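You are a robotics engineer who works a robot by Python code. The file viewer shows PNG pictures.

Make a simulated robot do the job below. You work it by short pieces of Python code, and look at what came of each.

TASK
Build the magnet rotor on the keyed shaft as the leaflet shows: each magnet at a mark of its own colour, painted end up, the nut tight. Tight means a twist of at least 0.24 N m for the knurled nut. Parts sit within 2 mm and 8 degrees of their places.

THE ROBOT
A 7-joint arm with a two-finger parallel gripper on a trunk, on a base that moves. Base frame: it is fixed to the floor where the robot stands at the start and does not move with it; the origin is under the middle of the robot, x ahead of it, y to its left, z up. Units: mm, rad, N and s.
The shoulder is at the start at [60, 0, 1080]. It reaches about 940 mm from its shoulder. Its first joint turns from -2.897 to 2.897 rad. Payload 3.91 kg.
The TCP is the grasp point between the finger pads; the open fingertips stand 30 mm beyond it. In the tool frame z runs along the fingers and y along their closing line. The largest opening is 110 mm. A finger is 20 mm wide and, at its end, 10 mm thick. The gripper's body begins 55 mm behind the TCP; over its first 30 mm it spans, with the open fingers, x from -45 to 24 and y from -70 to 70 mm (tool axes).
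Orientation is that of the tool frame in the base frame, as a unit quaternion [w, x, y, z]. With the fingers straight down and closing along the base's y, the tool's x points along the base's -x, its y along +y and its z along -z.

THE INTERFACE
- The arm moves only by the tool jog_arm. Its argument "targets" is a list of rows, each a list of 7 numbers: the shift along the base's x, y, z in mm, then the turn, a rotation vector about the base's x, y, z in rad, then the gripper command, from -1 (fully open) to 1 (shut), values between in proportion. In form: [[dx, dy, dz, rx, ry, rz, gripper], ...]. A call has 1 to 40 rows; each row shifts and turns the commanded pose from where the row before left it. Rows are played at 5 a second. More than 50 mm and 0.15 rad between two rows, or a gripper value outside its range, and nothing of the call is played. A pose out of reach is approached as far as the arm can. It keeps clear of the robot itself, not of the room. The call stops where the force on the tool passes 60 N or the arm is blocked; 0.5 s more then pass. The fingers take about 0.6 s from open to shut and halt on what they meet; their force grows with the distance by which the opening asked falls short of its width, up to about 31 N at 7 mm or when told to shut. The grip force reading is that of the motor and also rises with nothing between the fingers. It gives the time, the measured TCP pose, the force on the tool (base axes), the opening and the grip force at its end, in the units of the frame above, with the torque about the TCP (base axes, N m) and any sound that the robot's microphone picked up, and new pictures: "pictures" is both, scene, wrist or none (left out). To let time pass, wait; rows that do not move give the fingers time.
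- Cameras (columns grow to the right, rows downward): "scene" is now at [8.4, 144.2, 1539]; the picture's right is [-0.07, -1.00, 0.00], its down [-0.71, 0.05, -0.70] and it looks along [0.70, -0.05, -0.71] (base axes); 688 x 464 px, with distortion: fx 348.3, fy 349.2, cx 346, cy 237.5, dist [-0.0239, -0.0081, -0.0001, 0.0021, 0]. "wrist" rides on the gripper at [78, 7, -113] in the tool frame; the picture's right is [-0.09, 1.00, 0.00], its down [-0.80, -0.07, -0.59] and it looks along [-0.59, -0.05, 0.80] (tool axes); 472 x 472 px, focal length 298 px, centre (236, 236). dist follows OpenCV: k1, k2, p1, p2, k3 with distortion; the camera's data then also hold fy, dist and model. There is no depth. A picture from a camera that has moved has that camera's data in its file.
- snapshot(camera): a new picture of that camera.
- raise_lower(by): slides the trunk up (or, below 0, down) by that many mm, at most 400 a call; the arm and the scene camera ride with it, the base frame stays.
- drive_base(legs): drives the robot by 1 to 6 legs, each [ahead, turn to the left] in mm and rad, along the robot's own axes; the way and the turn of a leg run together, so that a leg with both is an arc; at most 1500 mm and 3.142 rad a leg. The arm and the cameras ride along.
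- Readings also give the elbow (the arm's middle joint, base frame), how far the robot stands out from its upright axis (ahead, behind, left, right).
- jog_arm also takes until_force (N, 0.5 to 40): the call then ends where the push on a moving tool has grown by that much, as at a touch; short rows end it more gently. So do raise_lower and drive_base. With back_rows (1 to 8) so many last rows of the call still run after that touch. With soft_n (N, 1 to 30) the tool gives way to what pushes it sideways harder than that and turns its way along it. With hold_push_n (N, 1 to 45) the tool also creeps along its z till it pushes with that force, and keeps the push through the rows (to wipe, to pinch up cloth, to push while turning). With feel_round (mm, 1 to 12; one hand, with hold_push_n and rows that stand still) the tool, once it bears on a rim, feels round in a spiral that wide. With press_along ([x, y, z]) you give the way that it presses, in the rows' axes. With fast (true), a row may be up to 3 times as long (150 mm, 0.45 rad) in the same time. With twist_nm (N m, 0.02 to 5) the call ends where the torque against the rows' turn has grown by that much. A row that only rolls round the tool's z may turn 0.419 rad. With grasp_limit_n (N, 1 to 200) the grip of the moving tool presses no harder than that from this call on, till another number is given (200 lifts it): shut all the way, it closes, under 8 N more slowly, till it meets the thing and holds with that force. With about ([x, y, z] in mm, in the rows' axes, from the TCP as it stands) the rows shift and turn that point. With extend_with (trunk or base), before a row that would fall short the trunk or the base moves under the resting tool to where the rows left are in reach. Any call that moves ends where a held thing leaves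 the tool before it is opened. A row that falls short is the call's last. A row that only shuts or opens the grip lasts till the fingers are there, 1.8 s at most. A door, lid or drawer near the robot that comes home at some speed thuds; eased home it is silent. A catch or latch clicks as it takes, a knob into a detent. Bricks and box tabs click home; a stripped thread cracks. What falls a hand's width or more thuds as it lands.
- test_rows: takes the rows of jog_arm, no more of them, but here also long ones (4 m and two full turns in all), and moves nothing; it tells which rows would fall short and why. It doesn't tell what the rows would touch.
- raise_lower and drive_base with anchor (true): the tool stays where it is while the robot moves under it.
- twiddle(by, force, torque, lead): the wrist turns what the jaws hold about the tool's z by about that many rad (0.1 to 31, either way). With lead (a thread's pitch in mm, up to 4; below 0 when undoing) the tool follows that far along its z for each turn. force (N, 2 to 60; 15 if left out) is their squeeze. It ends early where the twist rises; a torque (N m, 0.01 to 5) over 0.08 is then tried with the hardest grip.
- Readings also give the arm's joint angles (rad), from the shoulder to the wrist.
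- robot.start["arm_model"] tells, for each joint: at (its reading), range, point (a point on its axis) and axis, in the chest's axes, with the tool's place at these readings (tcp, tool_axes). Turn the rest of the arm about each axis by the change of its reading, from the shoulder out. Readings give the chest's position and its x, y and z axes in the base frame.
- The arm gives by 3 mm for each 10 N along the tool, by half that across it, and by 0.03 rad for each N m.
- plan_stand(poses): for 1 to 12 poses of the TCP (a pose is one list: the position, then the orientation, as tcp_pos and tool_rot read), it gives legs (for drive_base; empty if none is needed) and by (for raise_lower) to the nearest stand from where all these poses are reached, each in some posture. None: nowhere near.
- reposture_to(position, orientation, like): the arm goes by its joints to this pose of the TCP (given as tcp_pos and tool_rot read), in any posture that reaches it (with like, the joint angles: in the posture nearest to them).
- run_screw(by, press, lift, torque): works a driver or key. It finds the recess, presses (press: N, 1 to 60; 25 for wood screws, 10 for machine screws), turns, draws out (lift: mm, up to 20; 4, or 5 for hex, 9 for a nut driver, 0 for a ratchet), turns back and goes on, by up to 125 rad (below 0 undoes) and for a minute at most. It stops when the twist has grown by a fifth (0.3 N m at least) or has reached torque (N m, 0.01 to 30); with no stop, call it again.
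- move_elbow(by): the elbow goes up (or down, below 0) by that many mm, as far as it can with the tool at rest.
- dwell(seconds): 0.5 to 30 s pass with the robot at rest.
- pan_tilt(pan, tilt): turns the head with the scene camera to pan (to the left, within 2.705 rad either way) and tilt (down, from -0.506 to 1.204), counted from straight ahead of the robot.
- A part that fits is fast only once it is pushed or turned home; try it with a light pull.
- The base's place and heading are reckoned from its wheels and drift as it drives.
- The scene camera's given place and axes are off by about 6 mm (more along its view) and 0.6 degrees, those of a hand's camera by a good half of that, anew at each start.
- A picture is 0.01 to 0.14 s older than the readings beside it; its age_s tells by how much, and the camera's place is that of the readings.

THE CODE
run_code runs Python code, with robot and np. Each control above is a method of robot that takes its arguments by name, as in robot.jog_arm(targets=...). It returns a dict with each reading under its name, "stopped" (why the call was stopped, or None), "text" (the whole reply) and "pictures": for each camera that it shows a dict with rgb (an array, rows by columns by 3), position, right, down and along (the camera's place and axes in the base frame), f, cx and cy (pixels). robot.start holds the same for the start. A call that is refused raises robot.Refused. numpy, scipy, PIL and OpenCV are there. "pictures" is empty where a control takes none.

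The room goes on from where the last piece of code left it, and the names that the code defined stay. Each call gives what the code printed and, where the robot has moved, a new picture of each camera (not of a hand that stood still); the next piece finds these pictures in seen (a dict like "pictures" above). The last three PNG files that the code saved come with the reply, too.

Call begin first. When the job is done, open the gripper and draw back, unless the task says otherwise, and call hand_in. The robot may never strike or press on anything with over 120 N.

Request:
begin()

```text
The code runs in /workdir/runs/start0.
time: 0.0
tcp_pos: [395.4, -285.1, 1231.1]
tool_rot: [0.0, 0.0, 1.0, 0.0]
force: [0.6, 0.3, -0.8]
wrist_torque: [-0.01, -0.01, 0.01]
gripper_width: 109.8
grip_force: 0.1
joint angles: [0.867, 0.134, 0.187, 1.59, -0.024, 1.419, -0.679]
elbow: [122.7, -61.2, 1453.5]
trunk travel left (down, up): [-525.0, 85.0]
robot x, y, heading: [0.0, -1.5, -0.0]
stands out: [450.0, 250.0, 258.0, 354.0]
chest position: [-1.0, -0.0, 1080.5]
chest axes: [[1.0, 0.0, 0.0], [0.0, 1.0, 0.0], [0.0, 0.0, 1.0]]
head pan, tilt: [-0.066, 0.794]
at 0 s; pictures: scene, wrist
```

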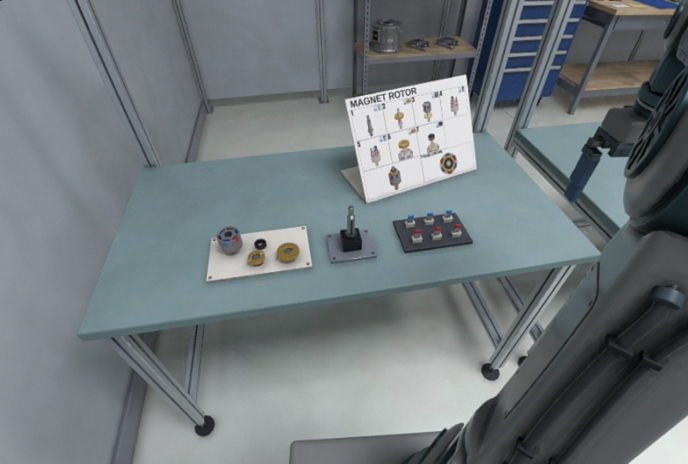

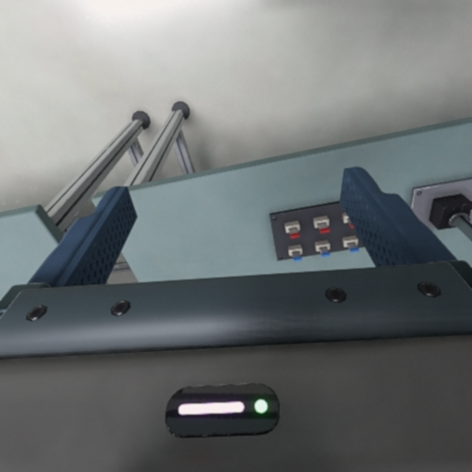

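```python
import numpy as np, cv2
from PIL import Image
s=robot.start
for k,v in s.items():
    if k not in('pictures','text'): print(k,v)
for c,p in s['pictures'].items():
    print(c,{k:v for k,v in p.items() if k!='rgb'})
im=s['pictures']['scene']['rgb']
Image.fromarray(im[60:215,330:490]).resize((1120,1085),Image.LANCZOS).save('a.png')
Image.fromarray(im[190:300,195:485]).resize((1450,550),Image.LANCZOS).save('b.png')
```

```text
stopped None
time 0.0
tcp_pos [395.4, -285.1, 1231.1]
tool_rot [0.0, 0.0, 1.0, 0.0]
force [0.6, 0.3, -0.8]
wrist_torque [-0.01, -0.01, 0.01]
gripper_width 109.8
grip_force 0.1
joint angles [0.867, 0.134, 0.187, 1.59, -0.024, 1.419, -0.679]
elbow [122.7, -61.2, 1453.5]
trunk travel left (down, up) [-525.0, 85.0]
robot x, y, heading [0.0, -1.5, -0.0]
stands out [450.0, 250.0, 258.0, 354.0]
chest position [-1.0, -0.0, 1080.5]
chest axes [[1.0, 0.0, 0.0], [0.0, 1.0, 0.0], [0.0, 0.0, 1.0]]
head pan, tilt [-0.066, 0.794]
arm_model {'at': [0.86708, 0.13422, 0.18692, 1.59069, -0.02513, 1.41913, -0.67806], 'range': [[-2.86234, 2.86234], [-1.46608, 2.05949], [-2.56563, 2.56563], [0.03491, 2.56563], [-2.86234, 2.86234], [-2.00713, 2.00713], [-3.00197, 3.00197]], 'point': [[60.0, 0.0, -159.9], [60.0, 0.0, 0.1], [69.8, -11.6, 113.0], [122.0, -62.3, 371.7], [212.1, -136.0, 392.1], [395.3, -283.6, 356.2], [395.3, -283.6, 286.2]], 'axis': [[0.0, 0.0, -1.0], [0.7625, 0.647, 0.0], [0.0865, -0.102, 0.991], [0.6301, 0.7761, 0.0249], [0.7698, -0.6201, -0.1511], [0.6273, 0.7788, 0.0], [0.0, 0.0, -1.0]], 'slides': [False, False, False, False, False, False, False], 'tcp': [395.3, -283.6, 151.2], 'tool_axes': [[-1.0, 0.0, 0.0], [0.0, 1.0, 0.0], [0.0, 0.0, -1.0]]}
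scene {'position': array([   8.4,  144.2, 1539. ]), 'right': array([-0.0671, -0.9977,  0.    ]), 'down': array([-0.712 ,  0.0479, -0.7006]), 'along': array([ 0.699 , -0.047 , -0.7136]), 'f': 348.3, 'cx': 346.0, 'cy': 237.5, 'fy': 349.2, 'dist': array([-0.0239, -0.0081, -0.0001,  0.0021,  0.    ]), 'model': 'radial', 'age_s': 0.053}
wrist {'position': array([ 316.8, -276.1, 1344. ]), 'right': array([ 0.0884,  0.9961, -0.0012]), 'down': array([ 0.8022, -0.0704,  0.5929]), 'along': array([ 0.5905, -0.0534, -0.8053]), 'f': 298.4, 'cx': 236.0, 'cy': 236.0, 'age_s': 0.039}
at 0 s; pictures: a.png, b.png
```

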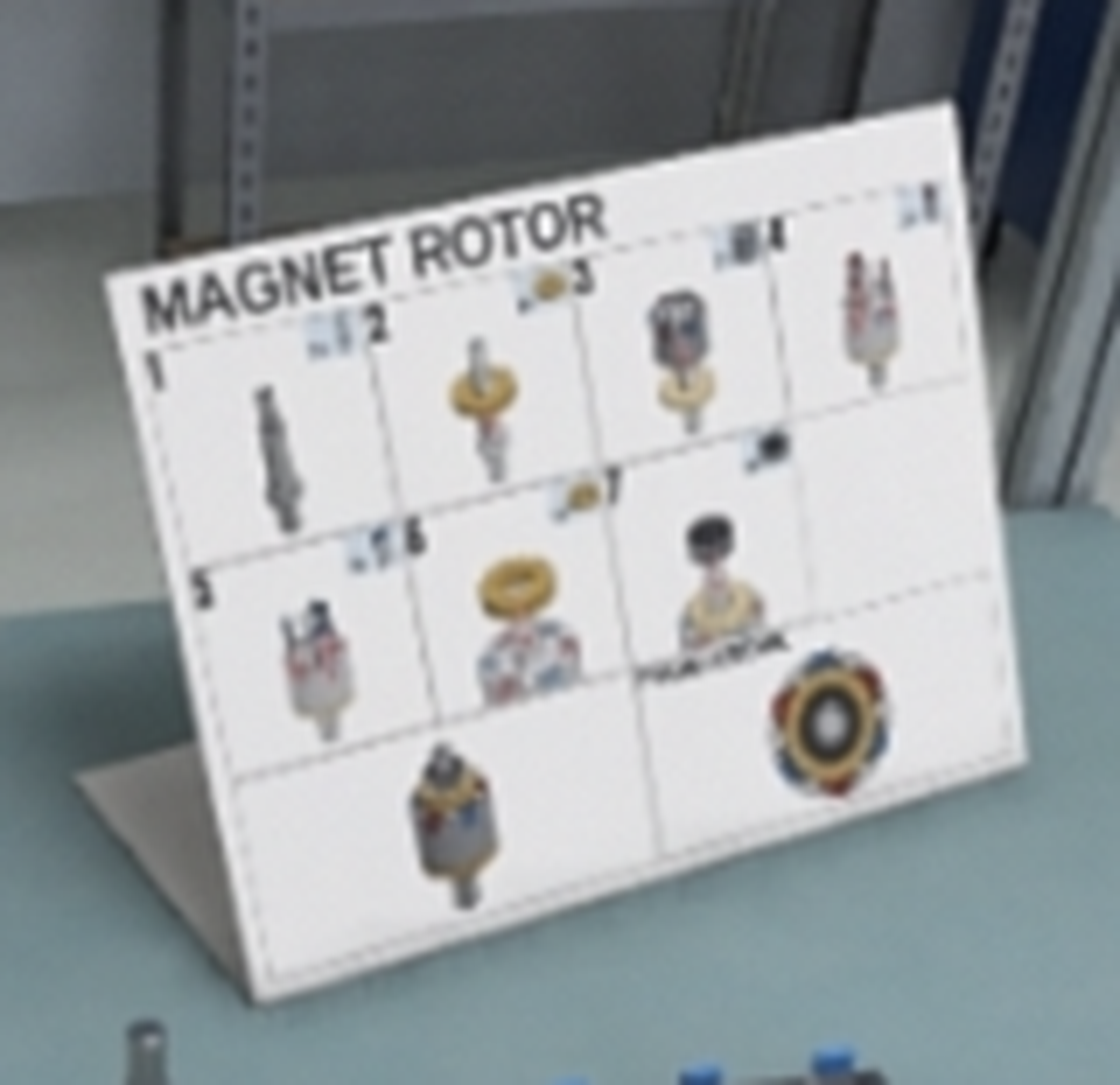

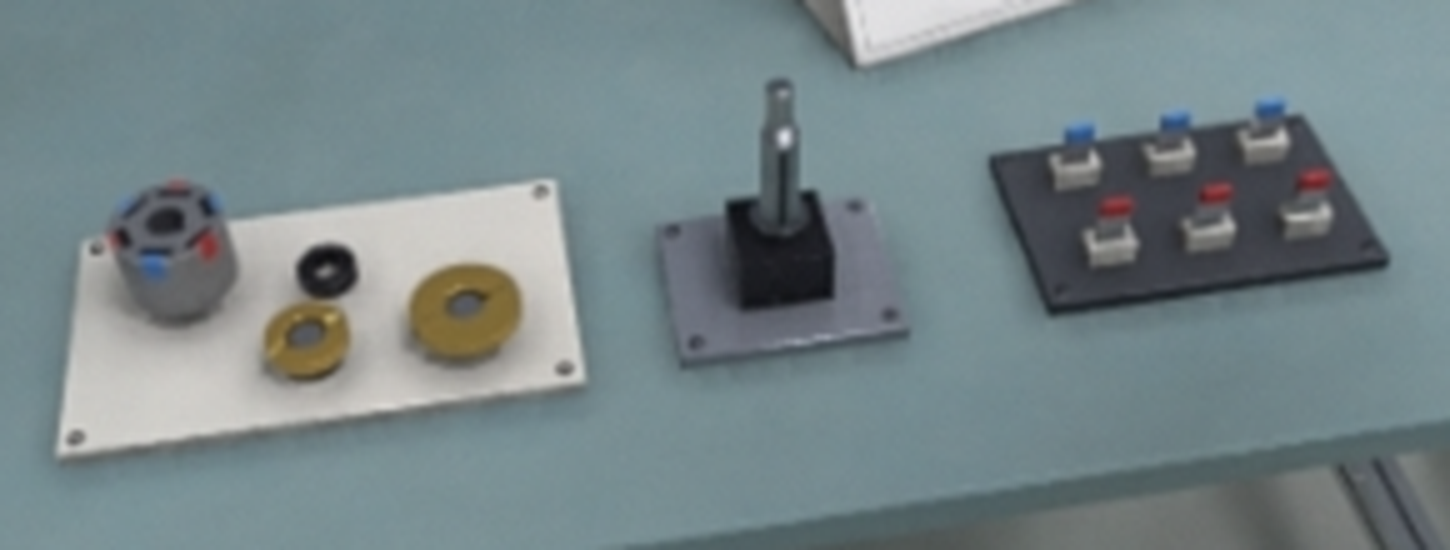

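```python
from scipy.spatial.transform import Rotation as Rot
np.set_printoptions(precision=2,suppress=True,linewidth=160)
def ray(p,u,v):
    if 'dist' in p and p['dist'] is not None:
        K=np.array([[p['f'],0,p['cx']],[0,p.get('fy',p['f']),p['cy']],[0,0,1]])
        x,y=cv2.undistortPoints(np.array([[[u,v]]],float),K,np.array(p['dist'],float))[0,0]
    else:
        x=(u-p['cx'])/p['f'];y=(v-p['cy'])/p['f']
    d=np.array(p['right'])*x+np.array(p['down'])*y+np.array(p['along'])
    return np.array(p['position'],float),d/np.linalg.norm(d)
def onz(p,u,v,z):
    o,d=ray(p,u,v);return o+d*(z-o[2])/d[2]
def tri(obs):
    A=np.zeros((3,3));b=np.zeros(3);rs=[]
    for p,u,v in obs:
        o,d=ray(p,u,v);M=np.eye(3)-np.outer(d,d);A+=M;b+=M@o;rs.append((o,M))
    X=np.linalg.solve(A,b)
    return X,[round(float(np.linalg.norm(M@(X-o))),2) for o,M in rs]
def proj(p,X):
    X=np.atleast_2d(np.array(X,float))-p['position']
    z=X@p['along'];x=X@p['right']/z;y=X@p['down']/z
    if 'dist' in p and p['dist'] is not None:
        k1,k2,p1,p2,k3=p['dist'];r2=x*x+y*y;c=1+k1*r2+k2*r2*r2+k3*r2**3
        x,y=x*c+2*p1*x*y+p2*(r2+2*x*x),y*c+p1*(r2+2*y*y)+2*p2*x*y
    return np.stack([x*p['f']+p['cx'],y*p.get('fy',p['f'])+p['cy']],1)
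S0=s['pictures']['scene'];W0=s['pictures']['wrist']
print(tri([(S0,417.5,231.5),(W0,294,236)]))
print(tri([(S0,456,226),(W0,294,236)]))
print(tri([(S0,472.5,242),(W0,270,213)]))
print(tri([(S0,455,213),(W0,277,260)]))
print(tri([(S0,376,256),(W0,412,187)]))
```

```text
(array([ 817.81, -158.05,  704.14]), [15.49, 15.49])
(array([ 661.04, -196.36,  892.4 ]), [2.96, 2.96])
(array([ 624.4 , -237.71,  864.75]), [3.84, 3.84])
(array([ 746.28, -225.49,  861.16]), [3.38, 3.38])
(array([600.39,  24.04, 853.07]), [5.48, 5.48])
at 0 s; pictures: none, as the robot has not moved
```

```python
for n,(u,v,z) in dict(shaftbase=(352,245,870),core=(230,245,865),nut=(260,244,870),smallring=(256,258,870),bigring=(288,252,870),red1=(417,238,865),red3=(456,233,865),blue1=(410,224,865),blue3=(447,218,865),leafL=(366,203,855),leafR=(476,169,855),leafback=(341,171,855),tableFL=(79,335,855),tableFR=(600,256,855),tableBL=(145,168,855)).items():
    print(n,onz(S0,u,v,z))
```

```text
shaftbase [635.08  86.21 870.  ]
core [661.47 410.53 865.  ]
nut [654.98 329.25 870.  ]
smallring [606.17 334.31 870.  ]
bigring [621.42 253.58 870.  ]
red1 [653.82 -91.83 865.  ]
red3 [ 665.57 -202.92  865.  ]
blue1 [709.58 -83.69 865.  ]
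blue3 [ 727.25 -194.65  865.  ]
leafL [820.96  28.5  855.  ]
leafR [ 975.36 -366.05  855.  ]
leafback [993.82  95.01 855.  ]
tableFL [418.49 706.85 855.  ]
tableFR [ 565.   -565.98  855.  ]
tableBL [1062.14  774.4   855.  ]
at 0 s; pictures: none, as the robot has not moved
```

```python
def q2R(q): return Rot.from_quat([q[1],q[2],q[3],q[0]])
def R2q(R):
    x,y,z,w=R.as_quat();return [w,x,y,z]
RD=q2R([0,0,1,0])
def Rz(a): return Rot.from_euler('z',a,degrees=True)
def Ry(a): return Rot.from_euler('y',a,degrees=True)
def Rx(a): return Rot.from_euler('x',a,degrees=True)
class St: pass
st=St(); st.r=robot.start; st.g=-1.0
def pos(): return np.array(st.r['tcp_pos'],float)
def rot(): return q2R(st.r['tool_rot'])
def rep(r=None):
    r=r or st.r
    e=(q2R(r['tool_rot'])*RD.inv()).as_euler('zyx',degrees=True)
    print('t',r['time'],'pos',r['tcp_pos'],'eul',e,'F',r['force'],'T',r['wrist_torque'],'w',r['gripper_width'],'gf',r['grip_force'],'stop',r['stopped'])
def jog(rows,**k):
    r=robot.jog_arm(targets=[[float(x) for x in w] for w in rows],**k); st.r=r; st.g=float(rows[-1][6]); return r
def mkrows(p,R=None,g=None,step=40,astep=0.12):
    g=st.g if g is None else g
    d=np.array(p,float)-pos()
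    rv=np.zeros(3) if R is None else (R*rot().inv()).as_rotvec()
    n=int(max(1,np.ceil(np.linalg.norm(d)/step),np.ceil(np.linalg.norm(rv)/astep)))
    return [list(d/n)+list(rv/n)+[g]]*n
def goto(p,R=None,g=None,step=40,astep=0.12,quiet=False,**k):
    rows=mkrows(p,R,g,step,astep)
    while rows:
        r=jog(rows[:40],**k);rows=rows[40:]
        if r['stopped']: break
    if not quiet or r['stopped']: rep()
    return r
def snap(c='wrist'):
    r=robot.snapshot(camera=c);return r['pictures'][c]
def save(p,name,box=None,sc=2,rot180=False):
    im=p['rgb'] if isinstance(p,dict) else p
    if box is not None: im=im[box[1]:box[3],box[0]:box[2]]
    if rot180: im=im[::-1,::-1]
    Image.fromarray(np.ascontiguousarray(im)).resize((int(im.shape[1]*sc),int(im.shape[0]*sc)),Image.BICUBIC).save(name)
CAM=np.array([78,7,-113.])
Rl=Rz(21)*Ry(-35)*RD
print(Rl.apply([0,0,1]))
campos=np.array([690,-240,1190.])
tp=campos-Rl.apply(CAM);print(tp)
print(robot.test_rows(targets=[[float(x) for x in r] for r in mkrows(tp,Rl)])['text'])
```

```text
[ 0.54  0.21 -0.82]
[ 812.67 -200.41 1142.17]
every row is in reach
at 0 s; pictures: scene, wrist
```

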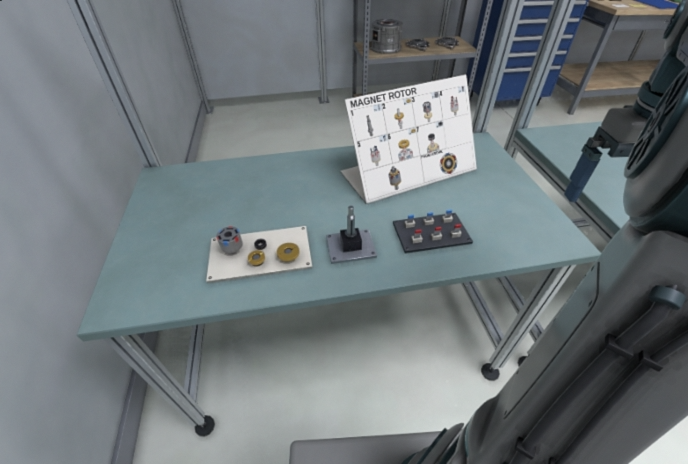

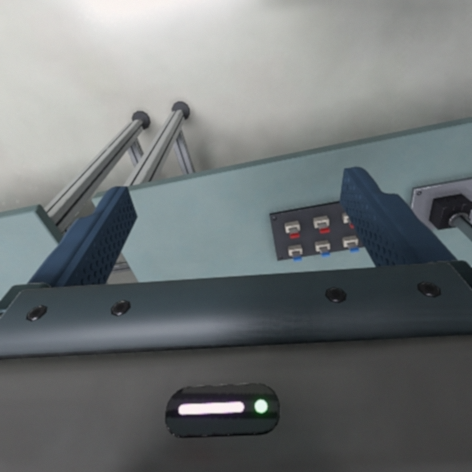

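```python
campos=np.array([660,-255,1200.])
goto(campos-Rl.apply(CAM),Rl)
p=snap();save(p,'a.png',box=(0,0,472,300),sc=3,rot180=True)
```

```text
t 2.9 pos [783.8, -214.5, 1152.2] eul [ 24.91 -32.5   13.71] F [0.0, 1.3, -1.1] T [0.0, -0.01, -0.01] w 109.8 gf 0.0 stop None
at 3 s; pictures: scene, wrist, a.png
```

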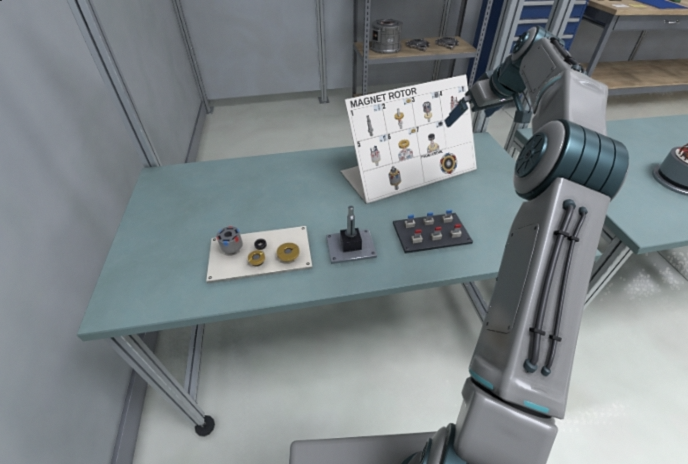

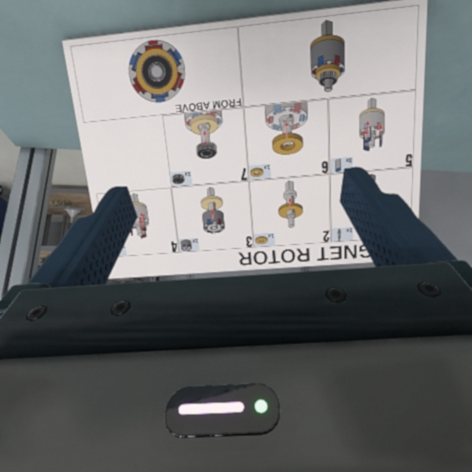

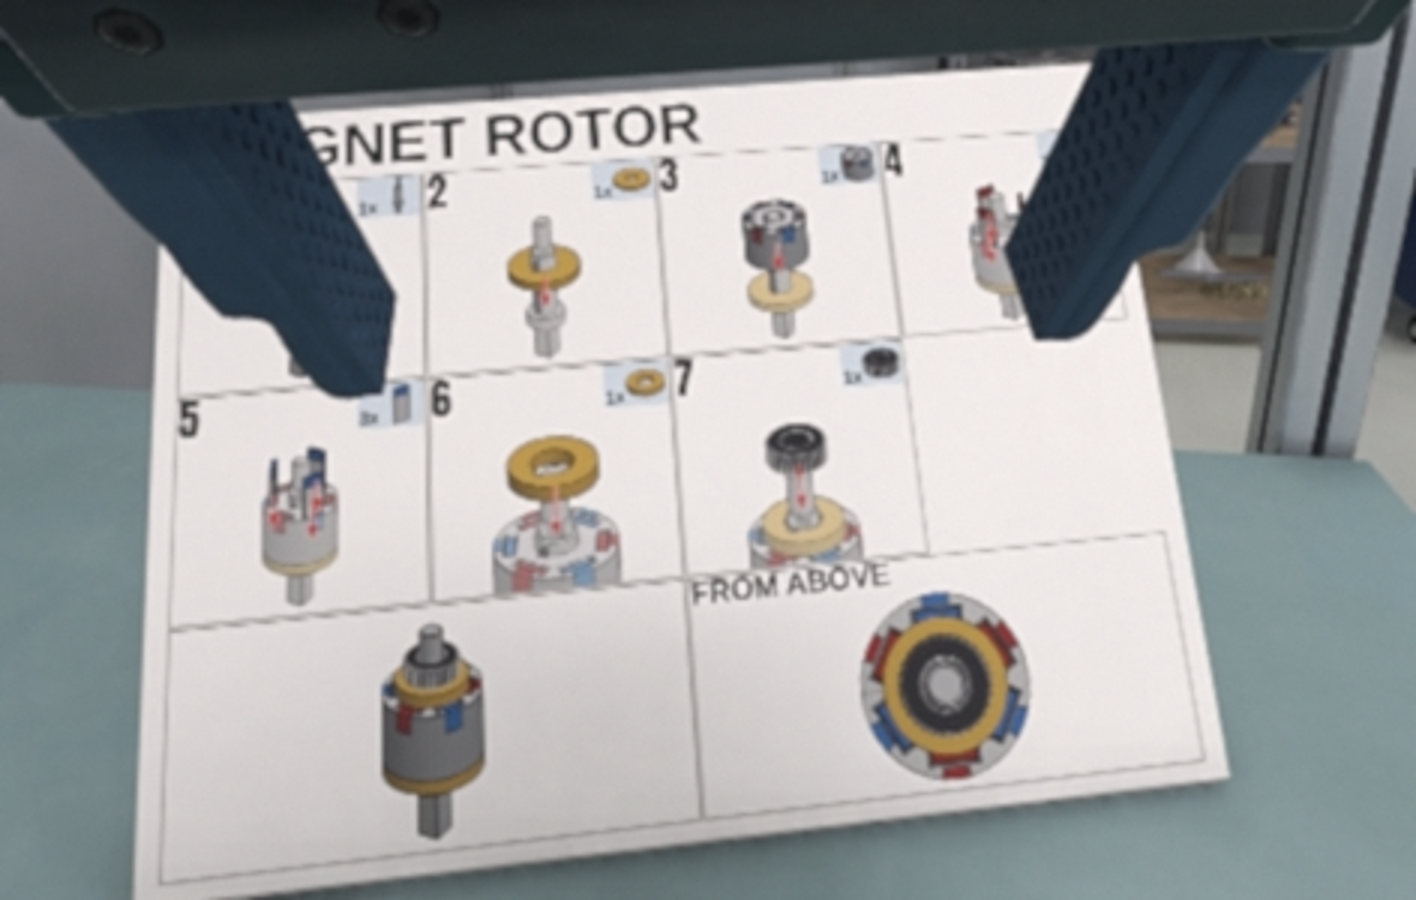

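```python
W1=p
print(tri([(S0,366.5,203),(W1,427.5,-1)]))
print(tri([(S0,476.5,169),(W1,62,41)]))
print(tri([(S0,466,74),(W1,107,279)]))
print(tri([(S0,448.5,163.5),(W1,157,71.5)]))
print(tri([(S0,398.5,116),(W1,290.5,211)]))
```

```text
(array([813.95,  27.08, 858.9 ]), [1.65, 1.65])
(array([ 957.68, -358.76,  867.22]), [0.29, 0.29])
(array([1112.65, -306.88, 1116.99]), [4.39, 4.39])
(array([ 941.72, -251.71,  902.47]), [1.67, 1.67])
(array([ 979.95,  -78.04, 1049.9 ]), [2.54, 2.54])
at 3 s; pictures: none, as the robot has not moved
```

```python
O=np.array([814,27,859.]);U=np.array([144,-386,0.]);U/=np.linalg.norm(U)
V=np.array([155,52,250.]);V-=U*(V@U);V/=np.linalg.norm(V);N=np.cross(U,V);print(N)
Rl2=Rz(20.5)*Ry(-42)*RD
def leafview(a,b,dist=205):
    tgt=O+U*a+V*b
    cp=tgt+N*dist
    tp=cp-Rl2.apply(CAM)
    tip=tp+Rl2.apply([-10,0,30]);print('tip clearance',(tip-O)@N, tip)
    goto(tp,Rl2)
    return snap()
def rect(p,name,a0,a1,b0,b1,sc=6):
    aa,bb=np.meshgrid(np.arange(a0,a1,1/sc),np.arange(b1,b0,-1/sc))
    X=O+aa[...,None]*U+bb[...,None]*V
    uv=proj(p,X.reshape(-1,3)).reshape(aa.shape+(2,)).astype(np.float32)
    Image.fromarray(cv2.remap(p['rgb'],uv[...,0],uv[...,1],cv2.INTER_CUBIC)).save(name)
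p=leafview(310,200);rect(p,'a.png',190,420,130,290)
p=leafview(110,200);rect(p,'b.png',0,230,90,290)
```

```text
[-0.78 -0.29  0.55]
tip clearance 44.23411175560172 [1017.43 -235.32 1091.18]
t 3.9 pos [819.5, -220.6, 1142.4] eul [ 25.27 -33.37  14.3 ] F [-0.9, 1.1, -0.4] T [0.01, 0.0, 0.01] w 109.8 gf 0.0 stop None
tip clearance 44.23411175560177 [ 947.52  -47.94 1091.18]
t 4.7 pos [845.9, -170.8, 1131.5] eul [ 25.91 -35.08  15.58] F [0.2, -0.2, 0.3] T [0.04, 0.01, -0.01] w 109.8 gf 0.0 stop None
at 5 s; pictures: scene, wrist, a.png, b.png
```

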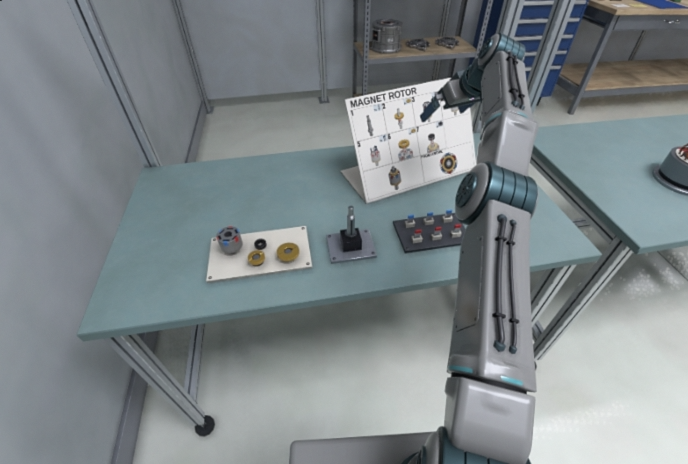

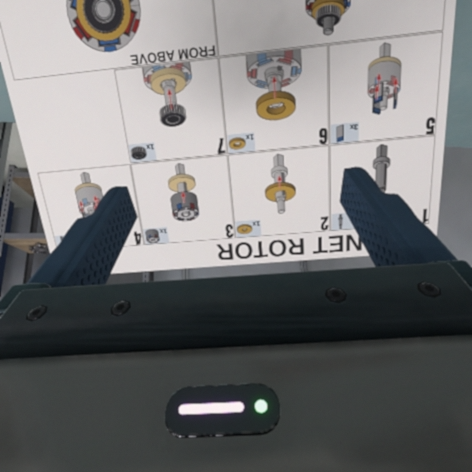

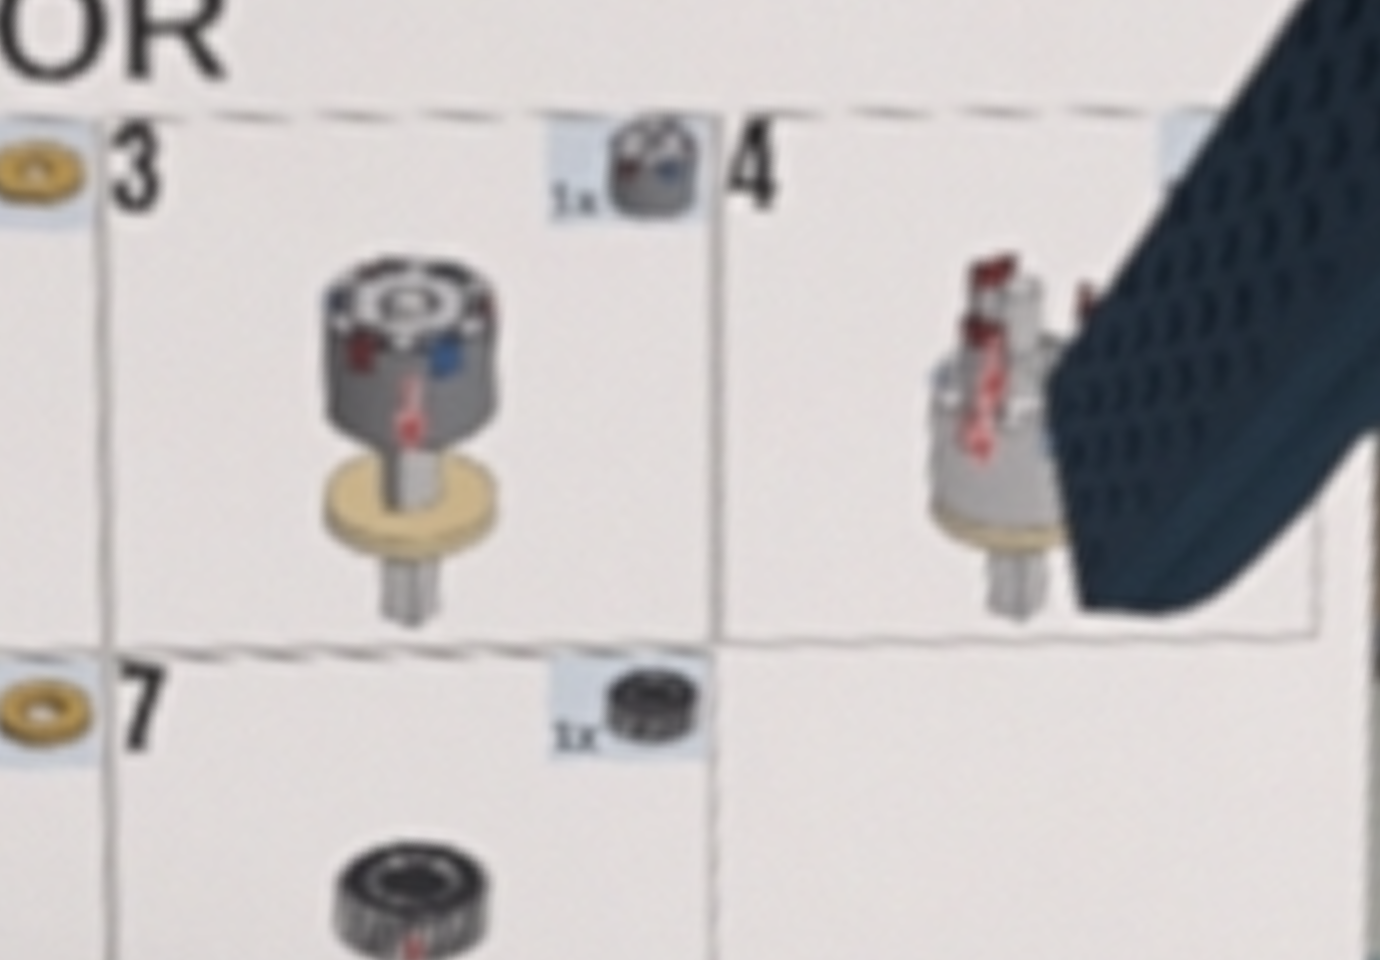

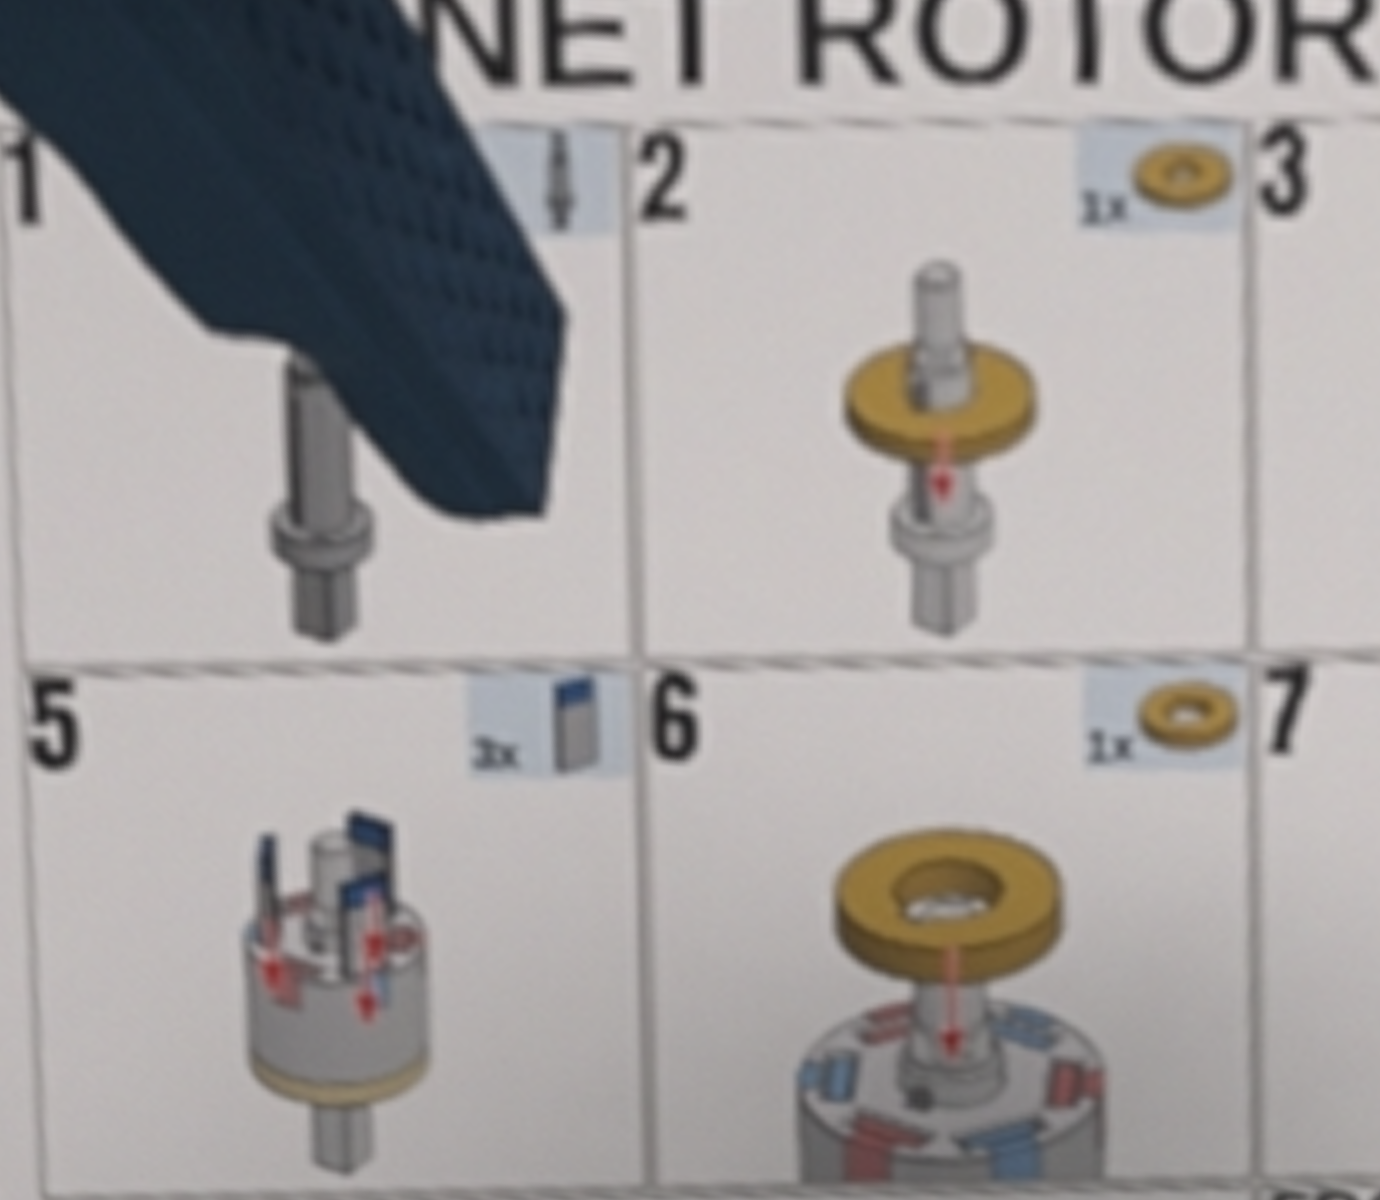

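```python
print(st.r['text']); print({k:v for k,v in st.r.items() if k not in('pictures','text')})
rect(W1,'a.png',60,380,10,190,sc=4.5)
rect(p,'b.png',100,330,60,200,sc=6)
```

```text
time: 4.7
tcp_pos: [845.9, -170.8, 1131.5]
tool_rot: [0.32, -0.172, 0.93, 0.059]
force: [0.2, -0.2, 0.3]
wrist_torque: [0.04, 0.01, -0.01]
gripper_width: 109.8
grip_force: 0.0
joint angles: [0.347, 1.175, 0.321, 0.223, 0.101, 1.223, -0.675]
elbow: [411.1, -116.9, 1192.2]
out of reach, approached as far as the arm can: row 2 (row 2: the arm is stretched; short by 19.0 mm and 0.017 rad)
joints allow a turn about the tool's z of: [3.665, -2.269]
trunk travel left (down, up): [-525.0, 85.0]
robot x, y, heading: [0.0, -1.5, -0.0]
stands out: [893.0, 250.0, 258.0, 274.0]
chest position: [-0.9, -0.3, 1080.4]
chest axes: [[1.0, 0.0003, -0.0001], [-0.0003, 1.0, 0.0003], [0.0001, -0.0003, 1.0]]
head pan, tilt: [-0.068, 0.794]
{'stopped': None, 'time': 4.7, 'tcp_pos': [845.9, -170.8, 1131.5], 'tool_rot': [0.32, -0.172, 0.93, 0.059], 'force': [0.2, -0.2, 0.3], 'wrist_torque': [0.04, 0.01, -0.01], 'gripper_width': 109.8, 'grip_force': 0.0, 'joint angles': [0.347, 1.175, 0.321, 0.223, 0.101, 1.223, -0.675], 'elbow': [411.1, -116.9, 1192.2], 'out of reach, approached as far as the arm can': 'row 2 (row 2: the arm is stretched; short by 19.0 mm and 0.017 rad)', "joints allow a turn about the tool's z of": [3.665, -2.269], 'trunk travel left (down, up)': [-525.0, 85.0], 'robot x, y, heading': [0.0, -1.5, -0.0], 'stands out': [893.0, 250.0, 258.0, 274.0], 'chest position': [-0.9, -0.3, 1080.4], 'chest axes': [[1.0, 0.0003, -0.0001], [-0.0003, 1.0, 0.0003], [0.0001, -0.0003, 1.0]], 'head pan, tilt': [-0.068, 0.794]}
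at 5 s; pictures: a.png, b.png
```

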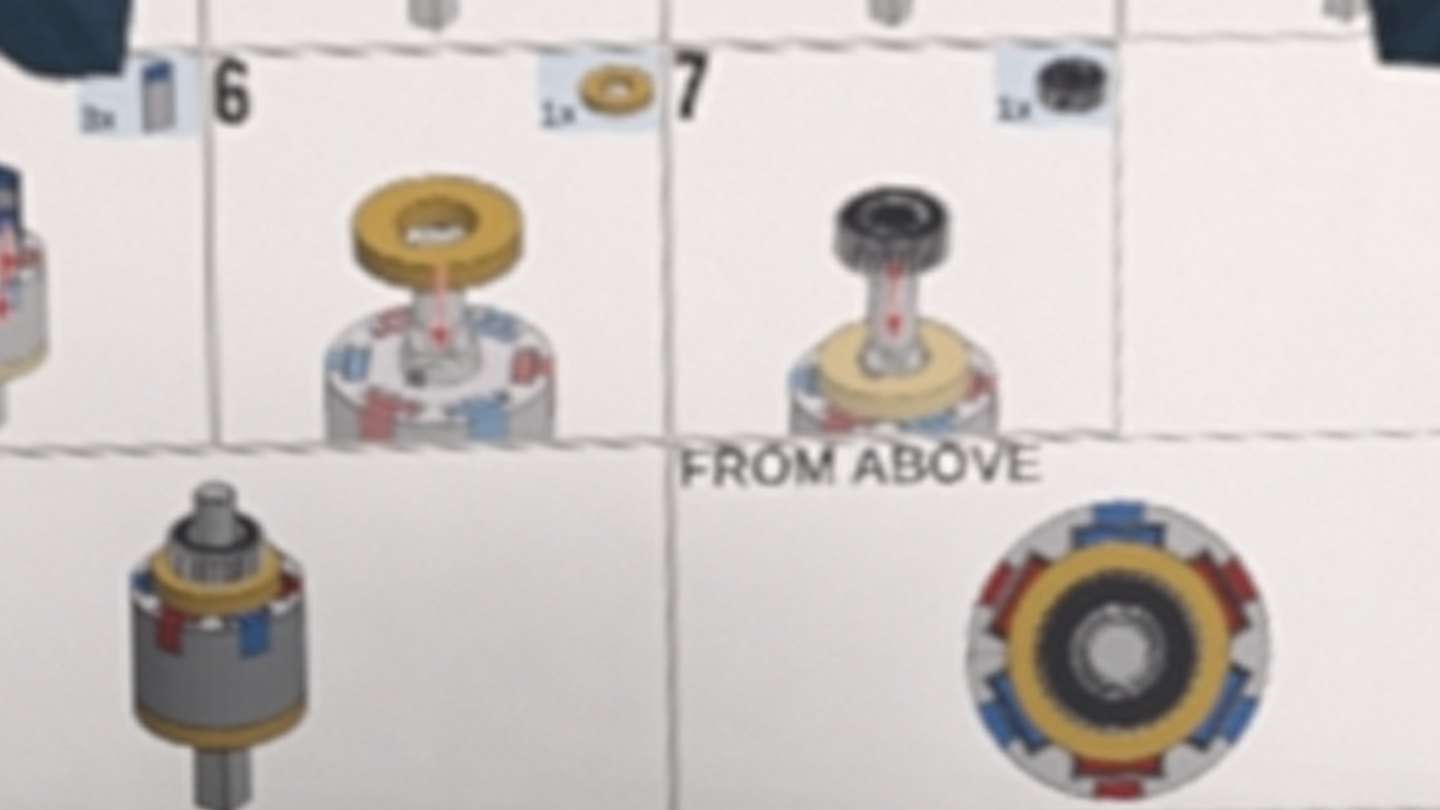

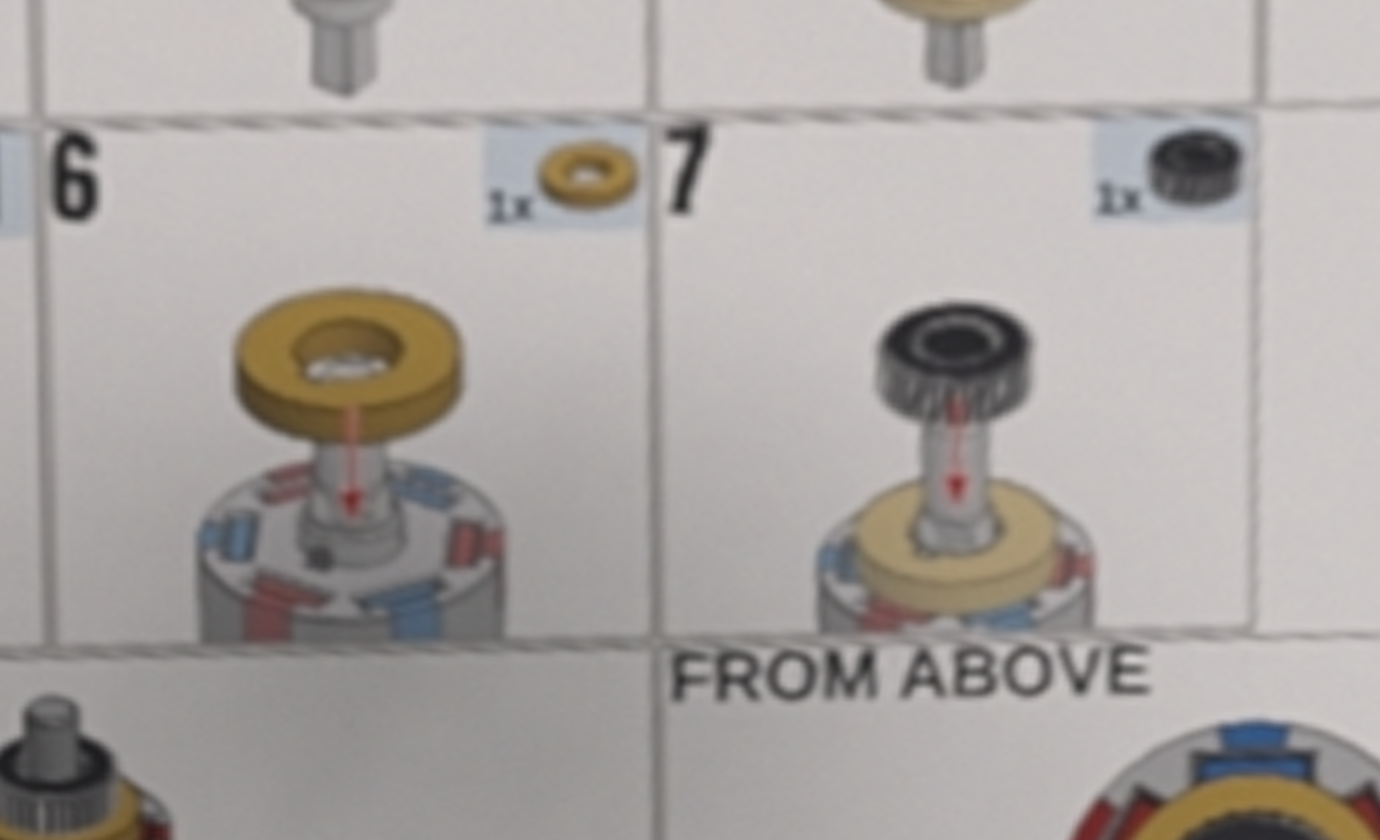

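```python
STD={'stopped','time','tcp_pos','tool_rot','force','wrist_torque','gripper_width','grip_force','joint angles','elbow',"joints allow a turn about the tool's z of",'trunk travel left (down, up)','robot x, y, heading','stands out','chest position','chest axes','head pan, tilt','pictures','text'}
def rep(r=None):
    r=r or st.r
    e=(q2R(r['tool_rot'])*RD.inv()).as_euler('zyx',degrees=True)
    print('t',r['time'],'pos',r['tcp_pos'],'eul',e,'F',r['force'],'T',r['wrist_torque'],'w',r['gripper_width'],'gf',r['grip_force'],'stop',r['stopped'],{k:v for k,v in r.items() if k not in STD})
goto([480,60,1130],RD)
r=robot.drive_base(legs=[[130,0]]);st.r=r;rep();print(r['text'])
```

```text
t 7.8 pos [480.0, 63.7, 1132.6] eul [ 0.11 -0.34 -0.34] F [-0.3, -0.3, 0.3] T [0.0, 0.0, 0.0] w 109.8 gf 0.0 stop None {}
t 9.3 pos [612.3, 62.5, 1133.8] eul [-0.   -0.23 -0.34] F [0.8, -0.8, 0.0] T [0.04, 0.01, 0.01] w 109.8 gf 0.1 stop None {}
time: 9.3
tcp_pos: [612.3, 62.5, 1133.8]
tool_rot: [0.002, 0.0, 1.0, -0.003]
force: [0.8, -0.8, 0.0]
wrist_torque: [0.04, 0.01, 0.01]
gripper_width: 109.8
grip_force: 0.1
joint angles: [0.086, 0.145, 0.262, 1.862, -0.047, 1.136, 0.19]
elbow: [283.3, -0.1, 1452.2]
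trunk travel left (down, up): [-525.0, 85.0]
robot x, y, heading: [133.1, -3.6, -0.003]
stands out: [528.0, 250.0, 258.0, 258.0]
chest position: [131.4, 0.3, 1081.0]
chest axes: [[1.0, -0.0015, -0.0004], [0.0015, 1.0, -0.0001], [0.0004, 0.0001, 1.0]]
head pan, tilt: [-0.066, 0.794]
at 9 s; pictures: scene, wrist
```

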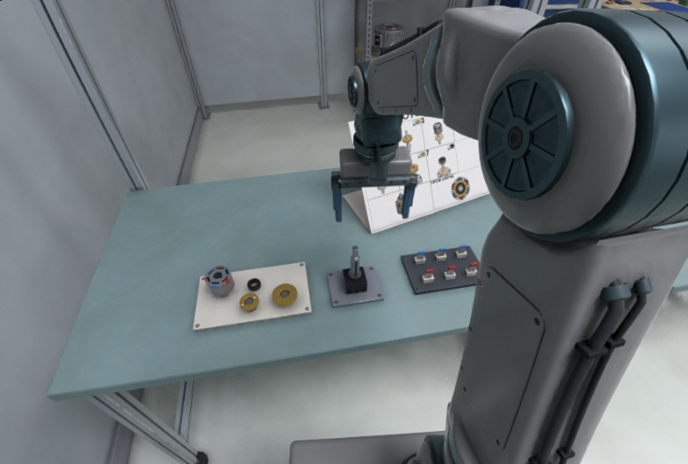

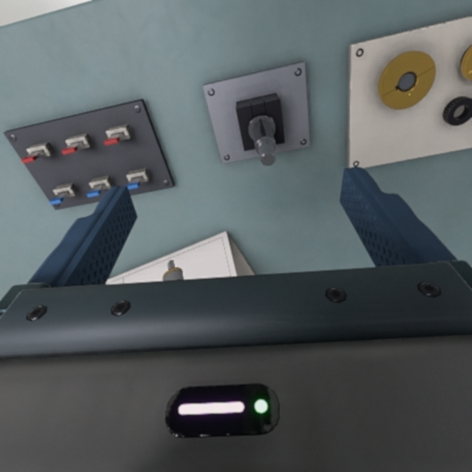

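```python
W=seen['wrist'];S=seen['scene']
print(tri([(S,355,247.5),(W,267.5,159.5)]))
print(tri([(S,334.5,302),(W,298,71)]),tri([(S,379,296.5),(W,211.5,92)]),tri([(S,333,273),(W,303,141)]))
print(tri([(S,285,292.5),(W,407,80)]))
save(W,'a.png',box=(0,0,472,240),sc=3)
```

```text
(array([ 636.25,   88.83, 1000.1 ]), [2.34, 2.34])
(array([590.76, 135.78, 869.5 ]), [3.93, 3.93]) (array([603.42,  34.03, 865.19]), [1.38, 1.38]) (array([663.6 , 138.77, 885.53]), [0.65, 0.65])
(array([606.31, 246.82, 893.2 ]), [3.67, 3.67])
at 9 s; pictures: a.png
```

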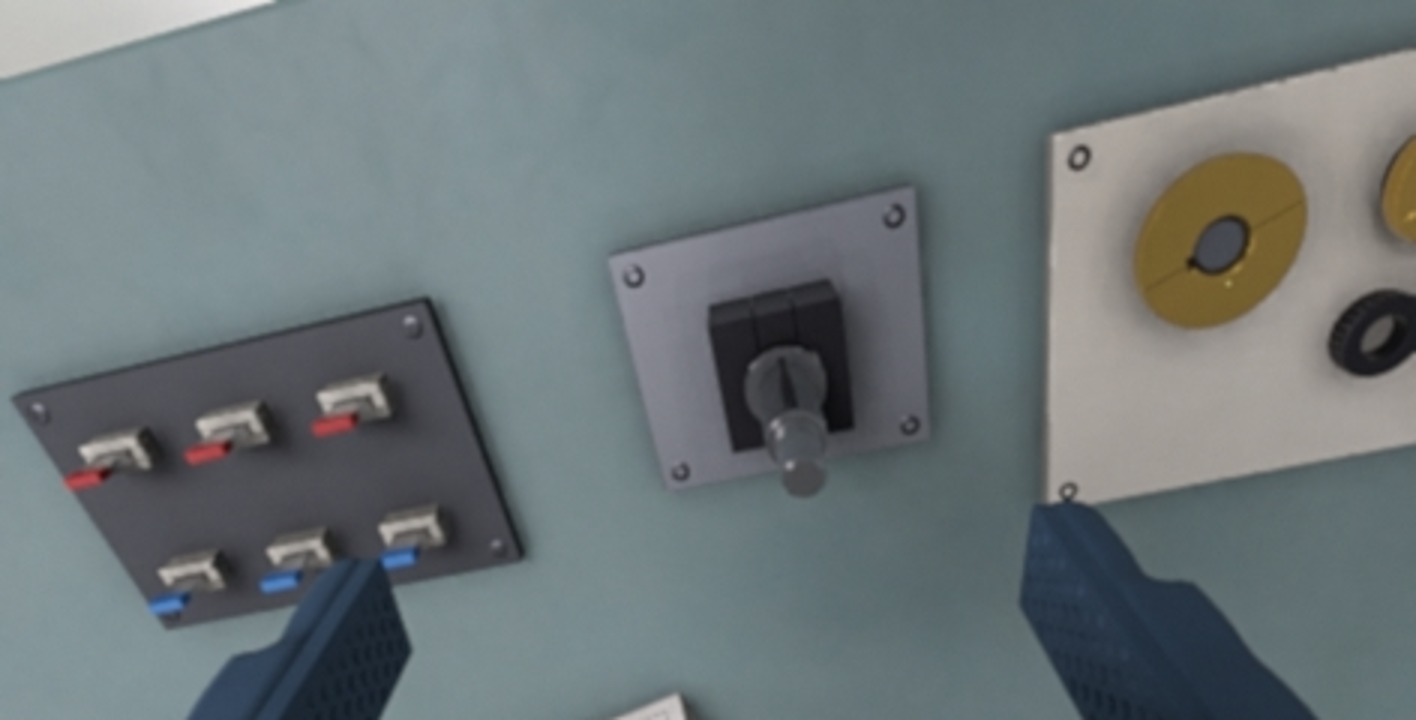

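```python
views=[]
def view(tag=''):
    r=robot.snapshot(camera='wrist');p=r['pictures']['wrist'];p=dict(p);p['tag']=tag;p['tcp']=pos();p['q']=list(st.r['tool_rot']);p['j']=list(st.r['joint angles'])
    views.append(p);return p
def still(n=2,**k): return jog([[0,0,0,0,0,0,st.g]]*n,**k)
def moveto(p,R=None,g=None,tol=0.3,it=2,quiet=False,**k):
    goto(p,R,g,quiet=True,**k)
    for i in range(it):
        if st.r['stopped']: break
        e=np.linalg.norm(np.array(p)-pos()); ea=0 if R is None else (R*rot().inv()).magnitude()
        if e<tol and ea<0.003: break
        goto(p,R,g,quiet=True)
    if not quiet: rep()
for yaw,z in [(0,1060),(0,1010),(45,1010),(90,1010),(135,1010),(160,1060),(90,1080),(-45,1010),(-90,1010),(-135,1010),(-90,1080)]:
    moveto([636,88,z],Rz(yaw)*RD,it=1); view(f'shaft{yaw}_{z}')
def sheet(ps,name,box=(0,0,472,280),cols=3,sc=1):
    ims=[p['rgb'][box[1]:box[3],box[0]:box[2]] if isinstance(p,dict) else p for p in ps]
    while len(ims)%cols: ims.append(np.zeros_like(ims[0]))
    im=np.vstack([np.hstack(ims[i:i+cols]) for i in range(0,len(ims),cols)])
    save(im,name,sc=sc)
sheet(views,'a.png')
```

```text
t 11.0 pos [637.9, 89.7, 1060.0] eul [ 0.   -0.11  0.11] F [-0.6, 0.7, 0.8] T [-0.01, 0.01, -0.02] w 109.8 gf 0.0 stop None {}
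t 12.4 pos [635.7, 86.8, 1010.3] eul [ 0.11  0.11 -0.23] F [0.6, 0.3, 0.7] T [0.01, 0.01, 0.01] w 109.8 gf 0.1 stop None {}
t 14.8 pos [635.6, 89.3, 1011.1] eul [44.77  0.23 -0.34] F [0.1, 0.1, 0.3] T [0.0, 0.01, -0.03] w 109.8 gf 0.1 stop None {}
t 17.2 pos [634.1, 89.1, 1010.9] eul [90.    0.24  0.08] F [0.6, 0.4, 0.1] T [0.03, 0.0, 0.02] w 109.8 gf 0.1 stop None {}
t 19.5 pos [636.1, 86.8, 1009.8] eul [134.82  -0.15   0.06] F [-0.4, 0.8, -0.2] T [-0.02, -0.02, 0.01] w 109.8 gf 0.1 stop None {}
t 21.2 pos [635.7, 89.6, 1061.4] eul [159.85   0.21   0.15] F [0.7, 0.3, -0.3] T [-0.03, 0.02, 0.02] w 109.8 gf 0.2 stop None {}
t 24.4 pos [636.1, 88.6, 1080.1] eul [89.92  0.16 -0.32] F [0.1, -0.1, 0.8] T [0.03, 0.02, 0.03] w 109.8 gf 0.0 stop None {}
t 29.3 pos [635.1, 89.5, 1010.2] eul [-44.92  -0.11  -0.04] F [0.2, 0.6, -0.4] T [0.01, 0.0, -0.01] w 109.8 gf 0.1 stop None {}
t 31.9 pos [632.8, 88.7, 1010.4] eul [-90.08  -0.16   0.32] F [0.2, 0.2, -0.3] T [-0.02, -0.02, 0.0] w 109.8 gf 0.1 stop None {}
t 34.2 pos [634.4, 87.9, 1009.7] eul [-135.08   -0.09   -0.21] F [0.4, 0.9, -0.1] T [0.01, 0.01, -0.07] w 109.8 gf 0.0 stop None {}
t 36.6 pos [635.7, 88.6, 1080.5] eul [-89.51  -0.16   0.32] F [-0.2, -0.1, 0.0] T [0.04, 0.0, -0.02] w 109.8 gf 0.1 stop None {}
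at 37 s; pictures: scene, wrist, a.png
```

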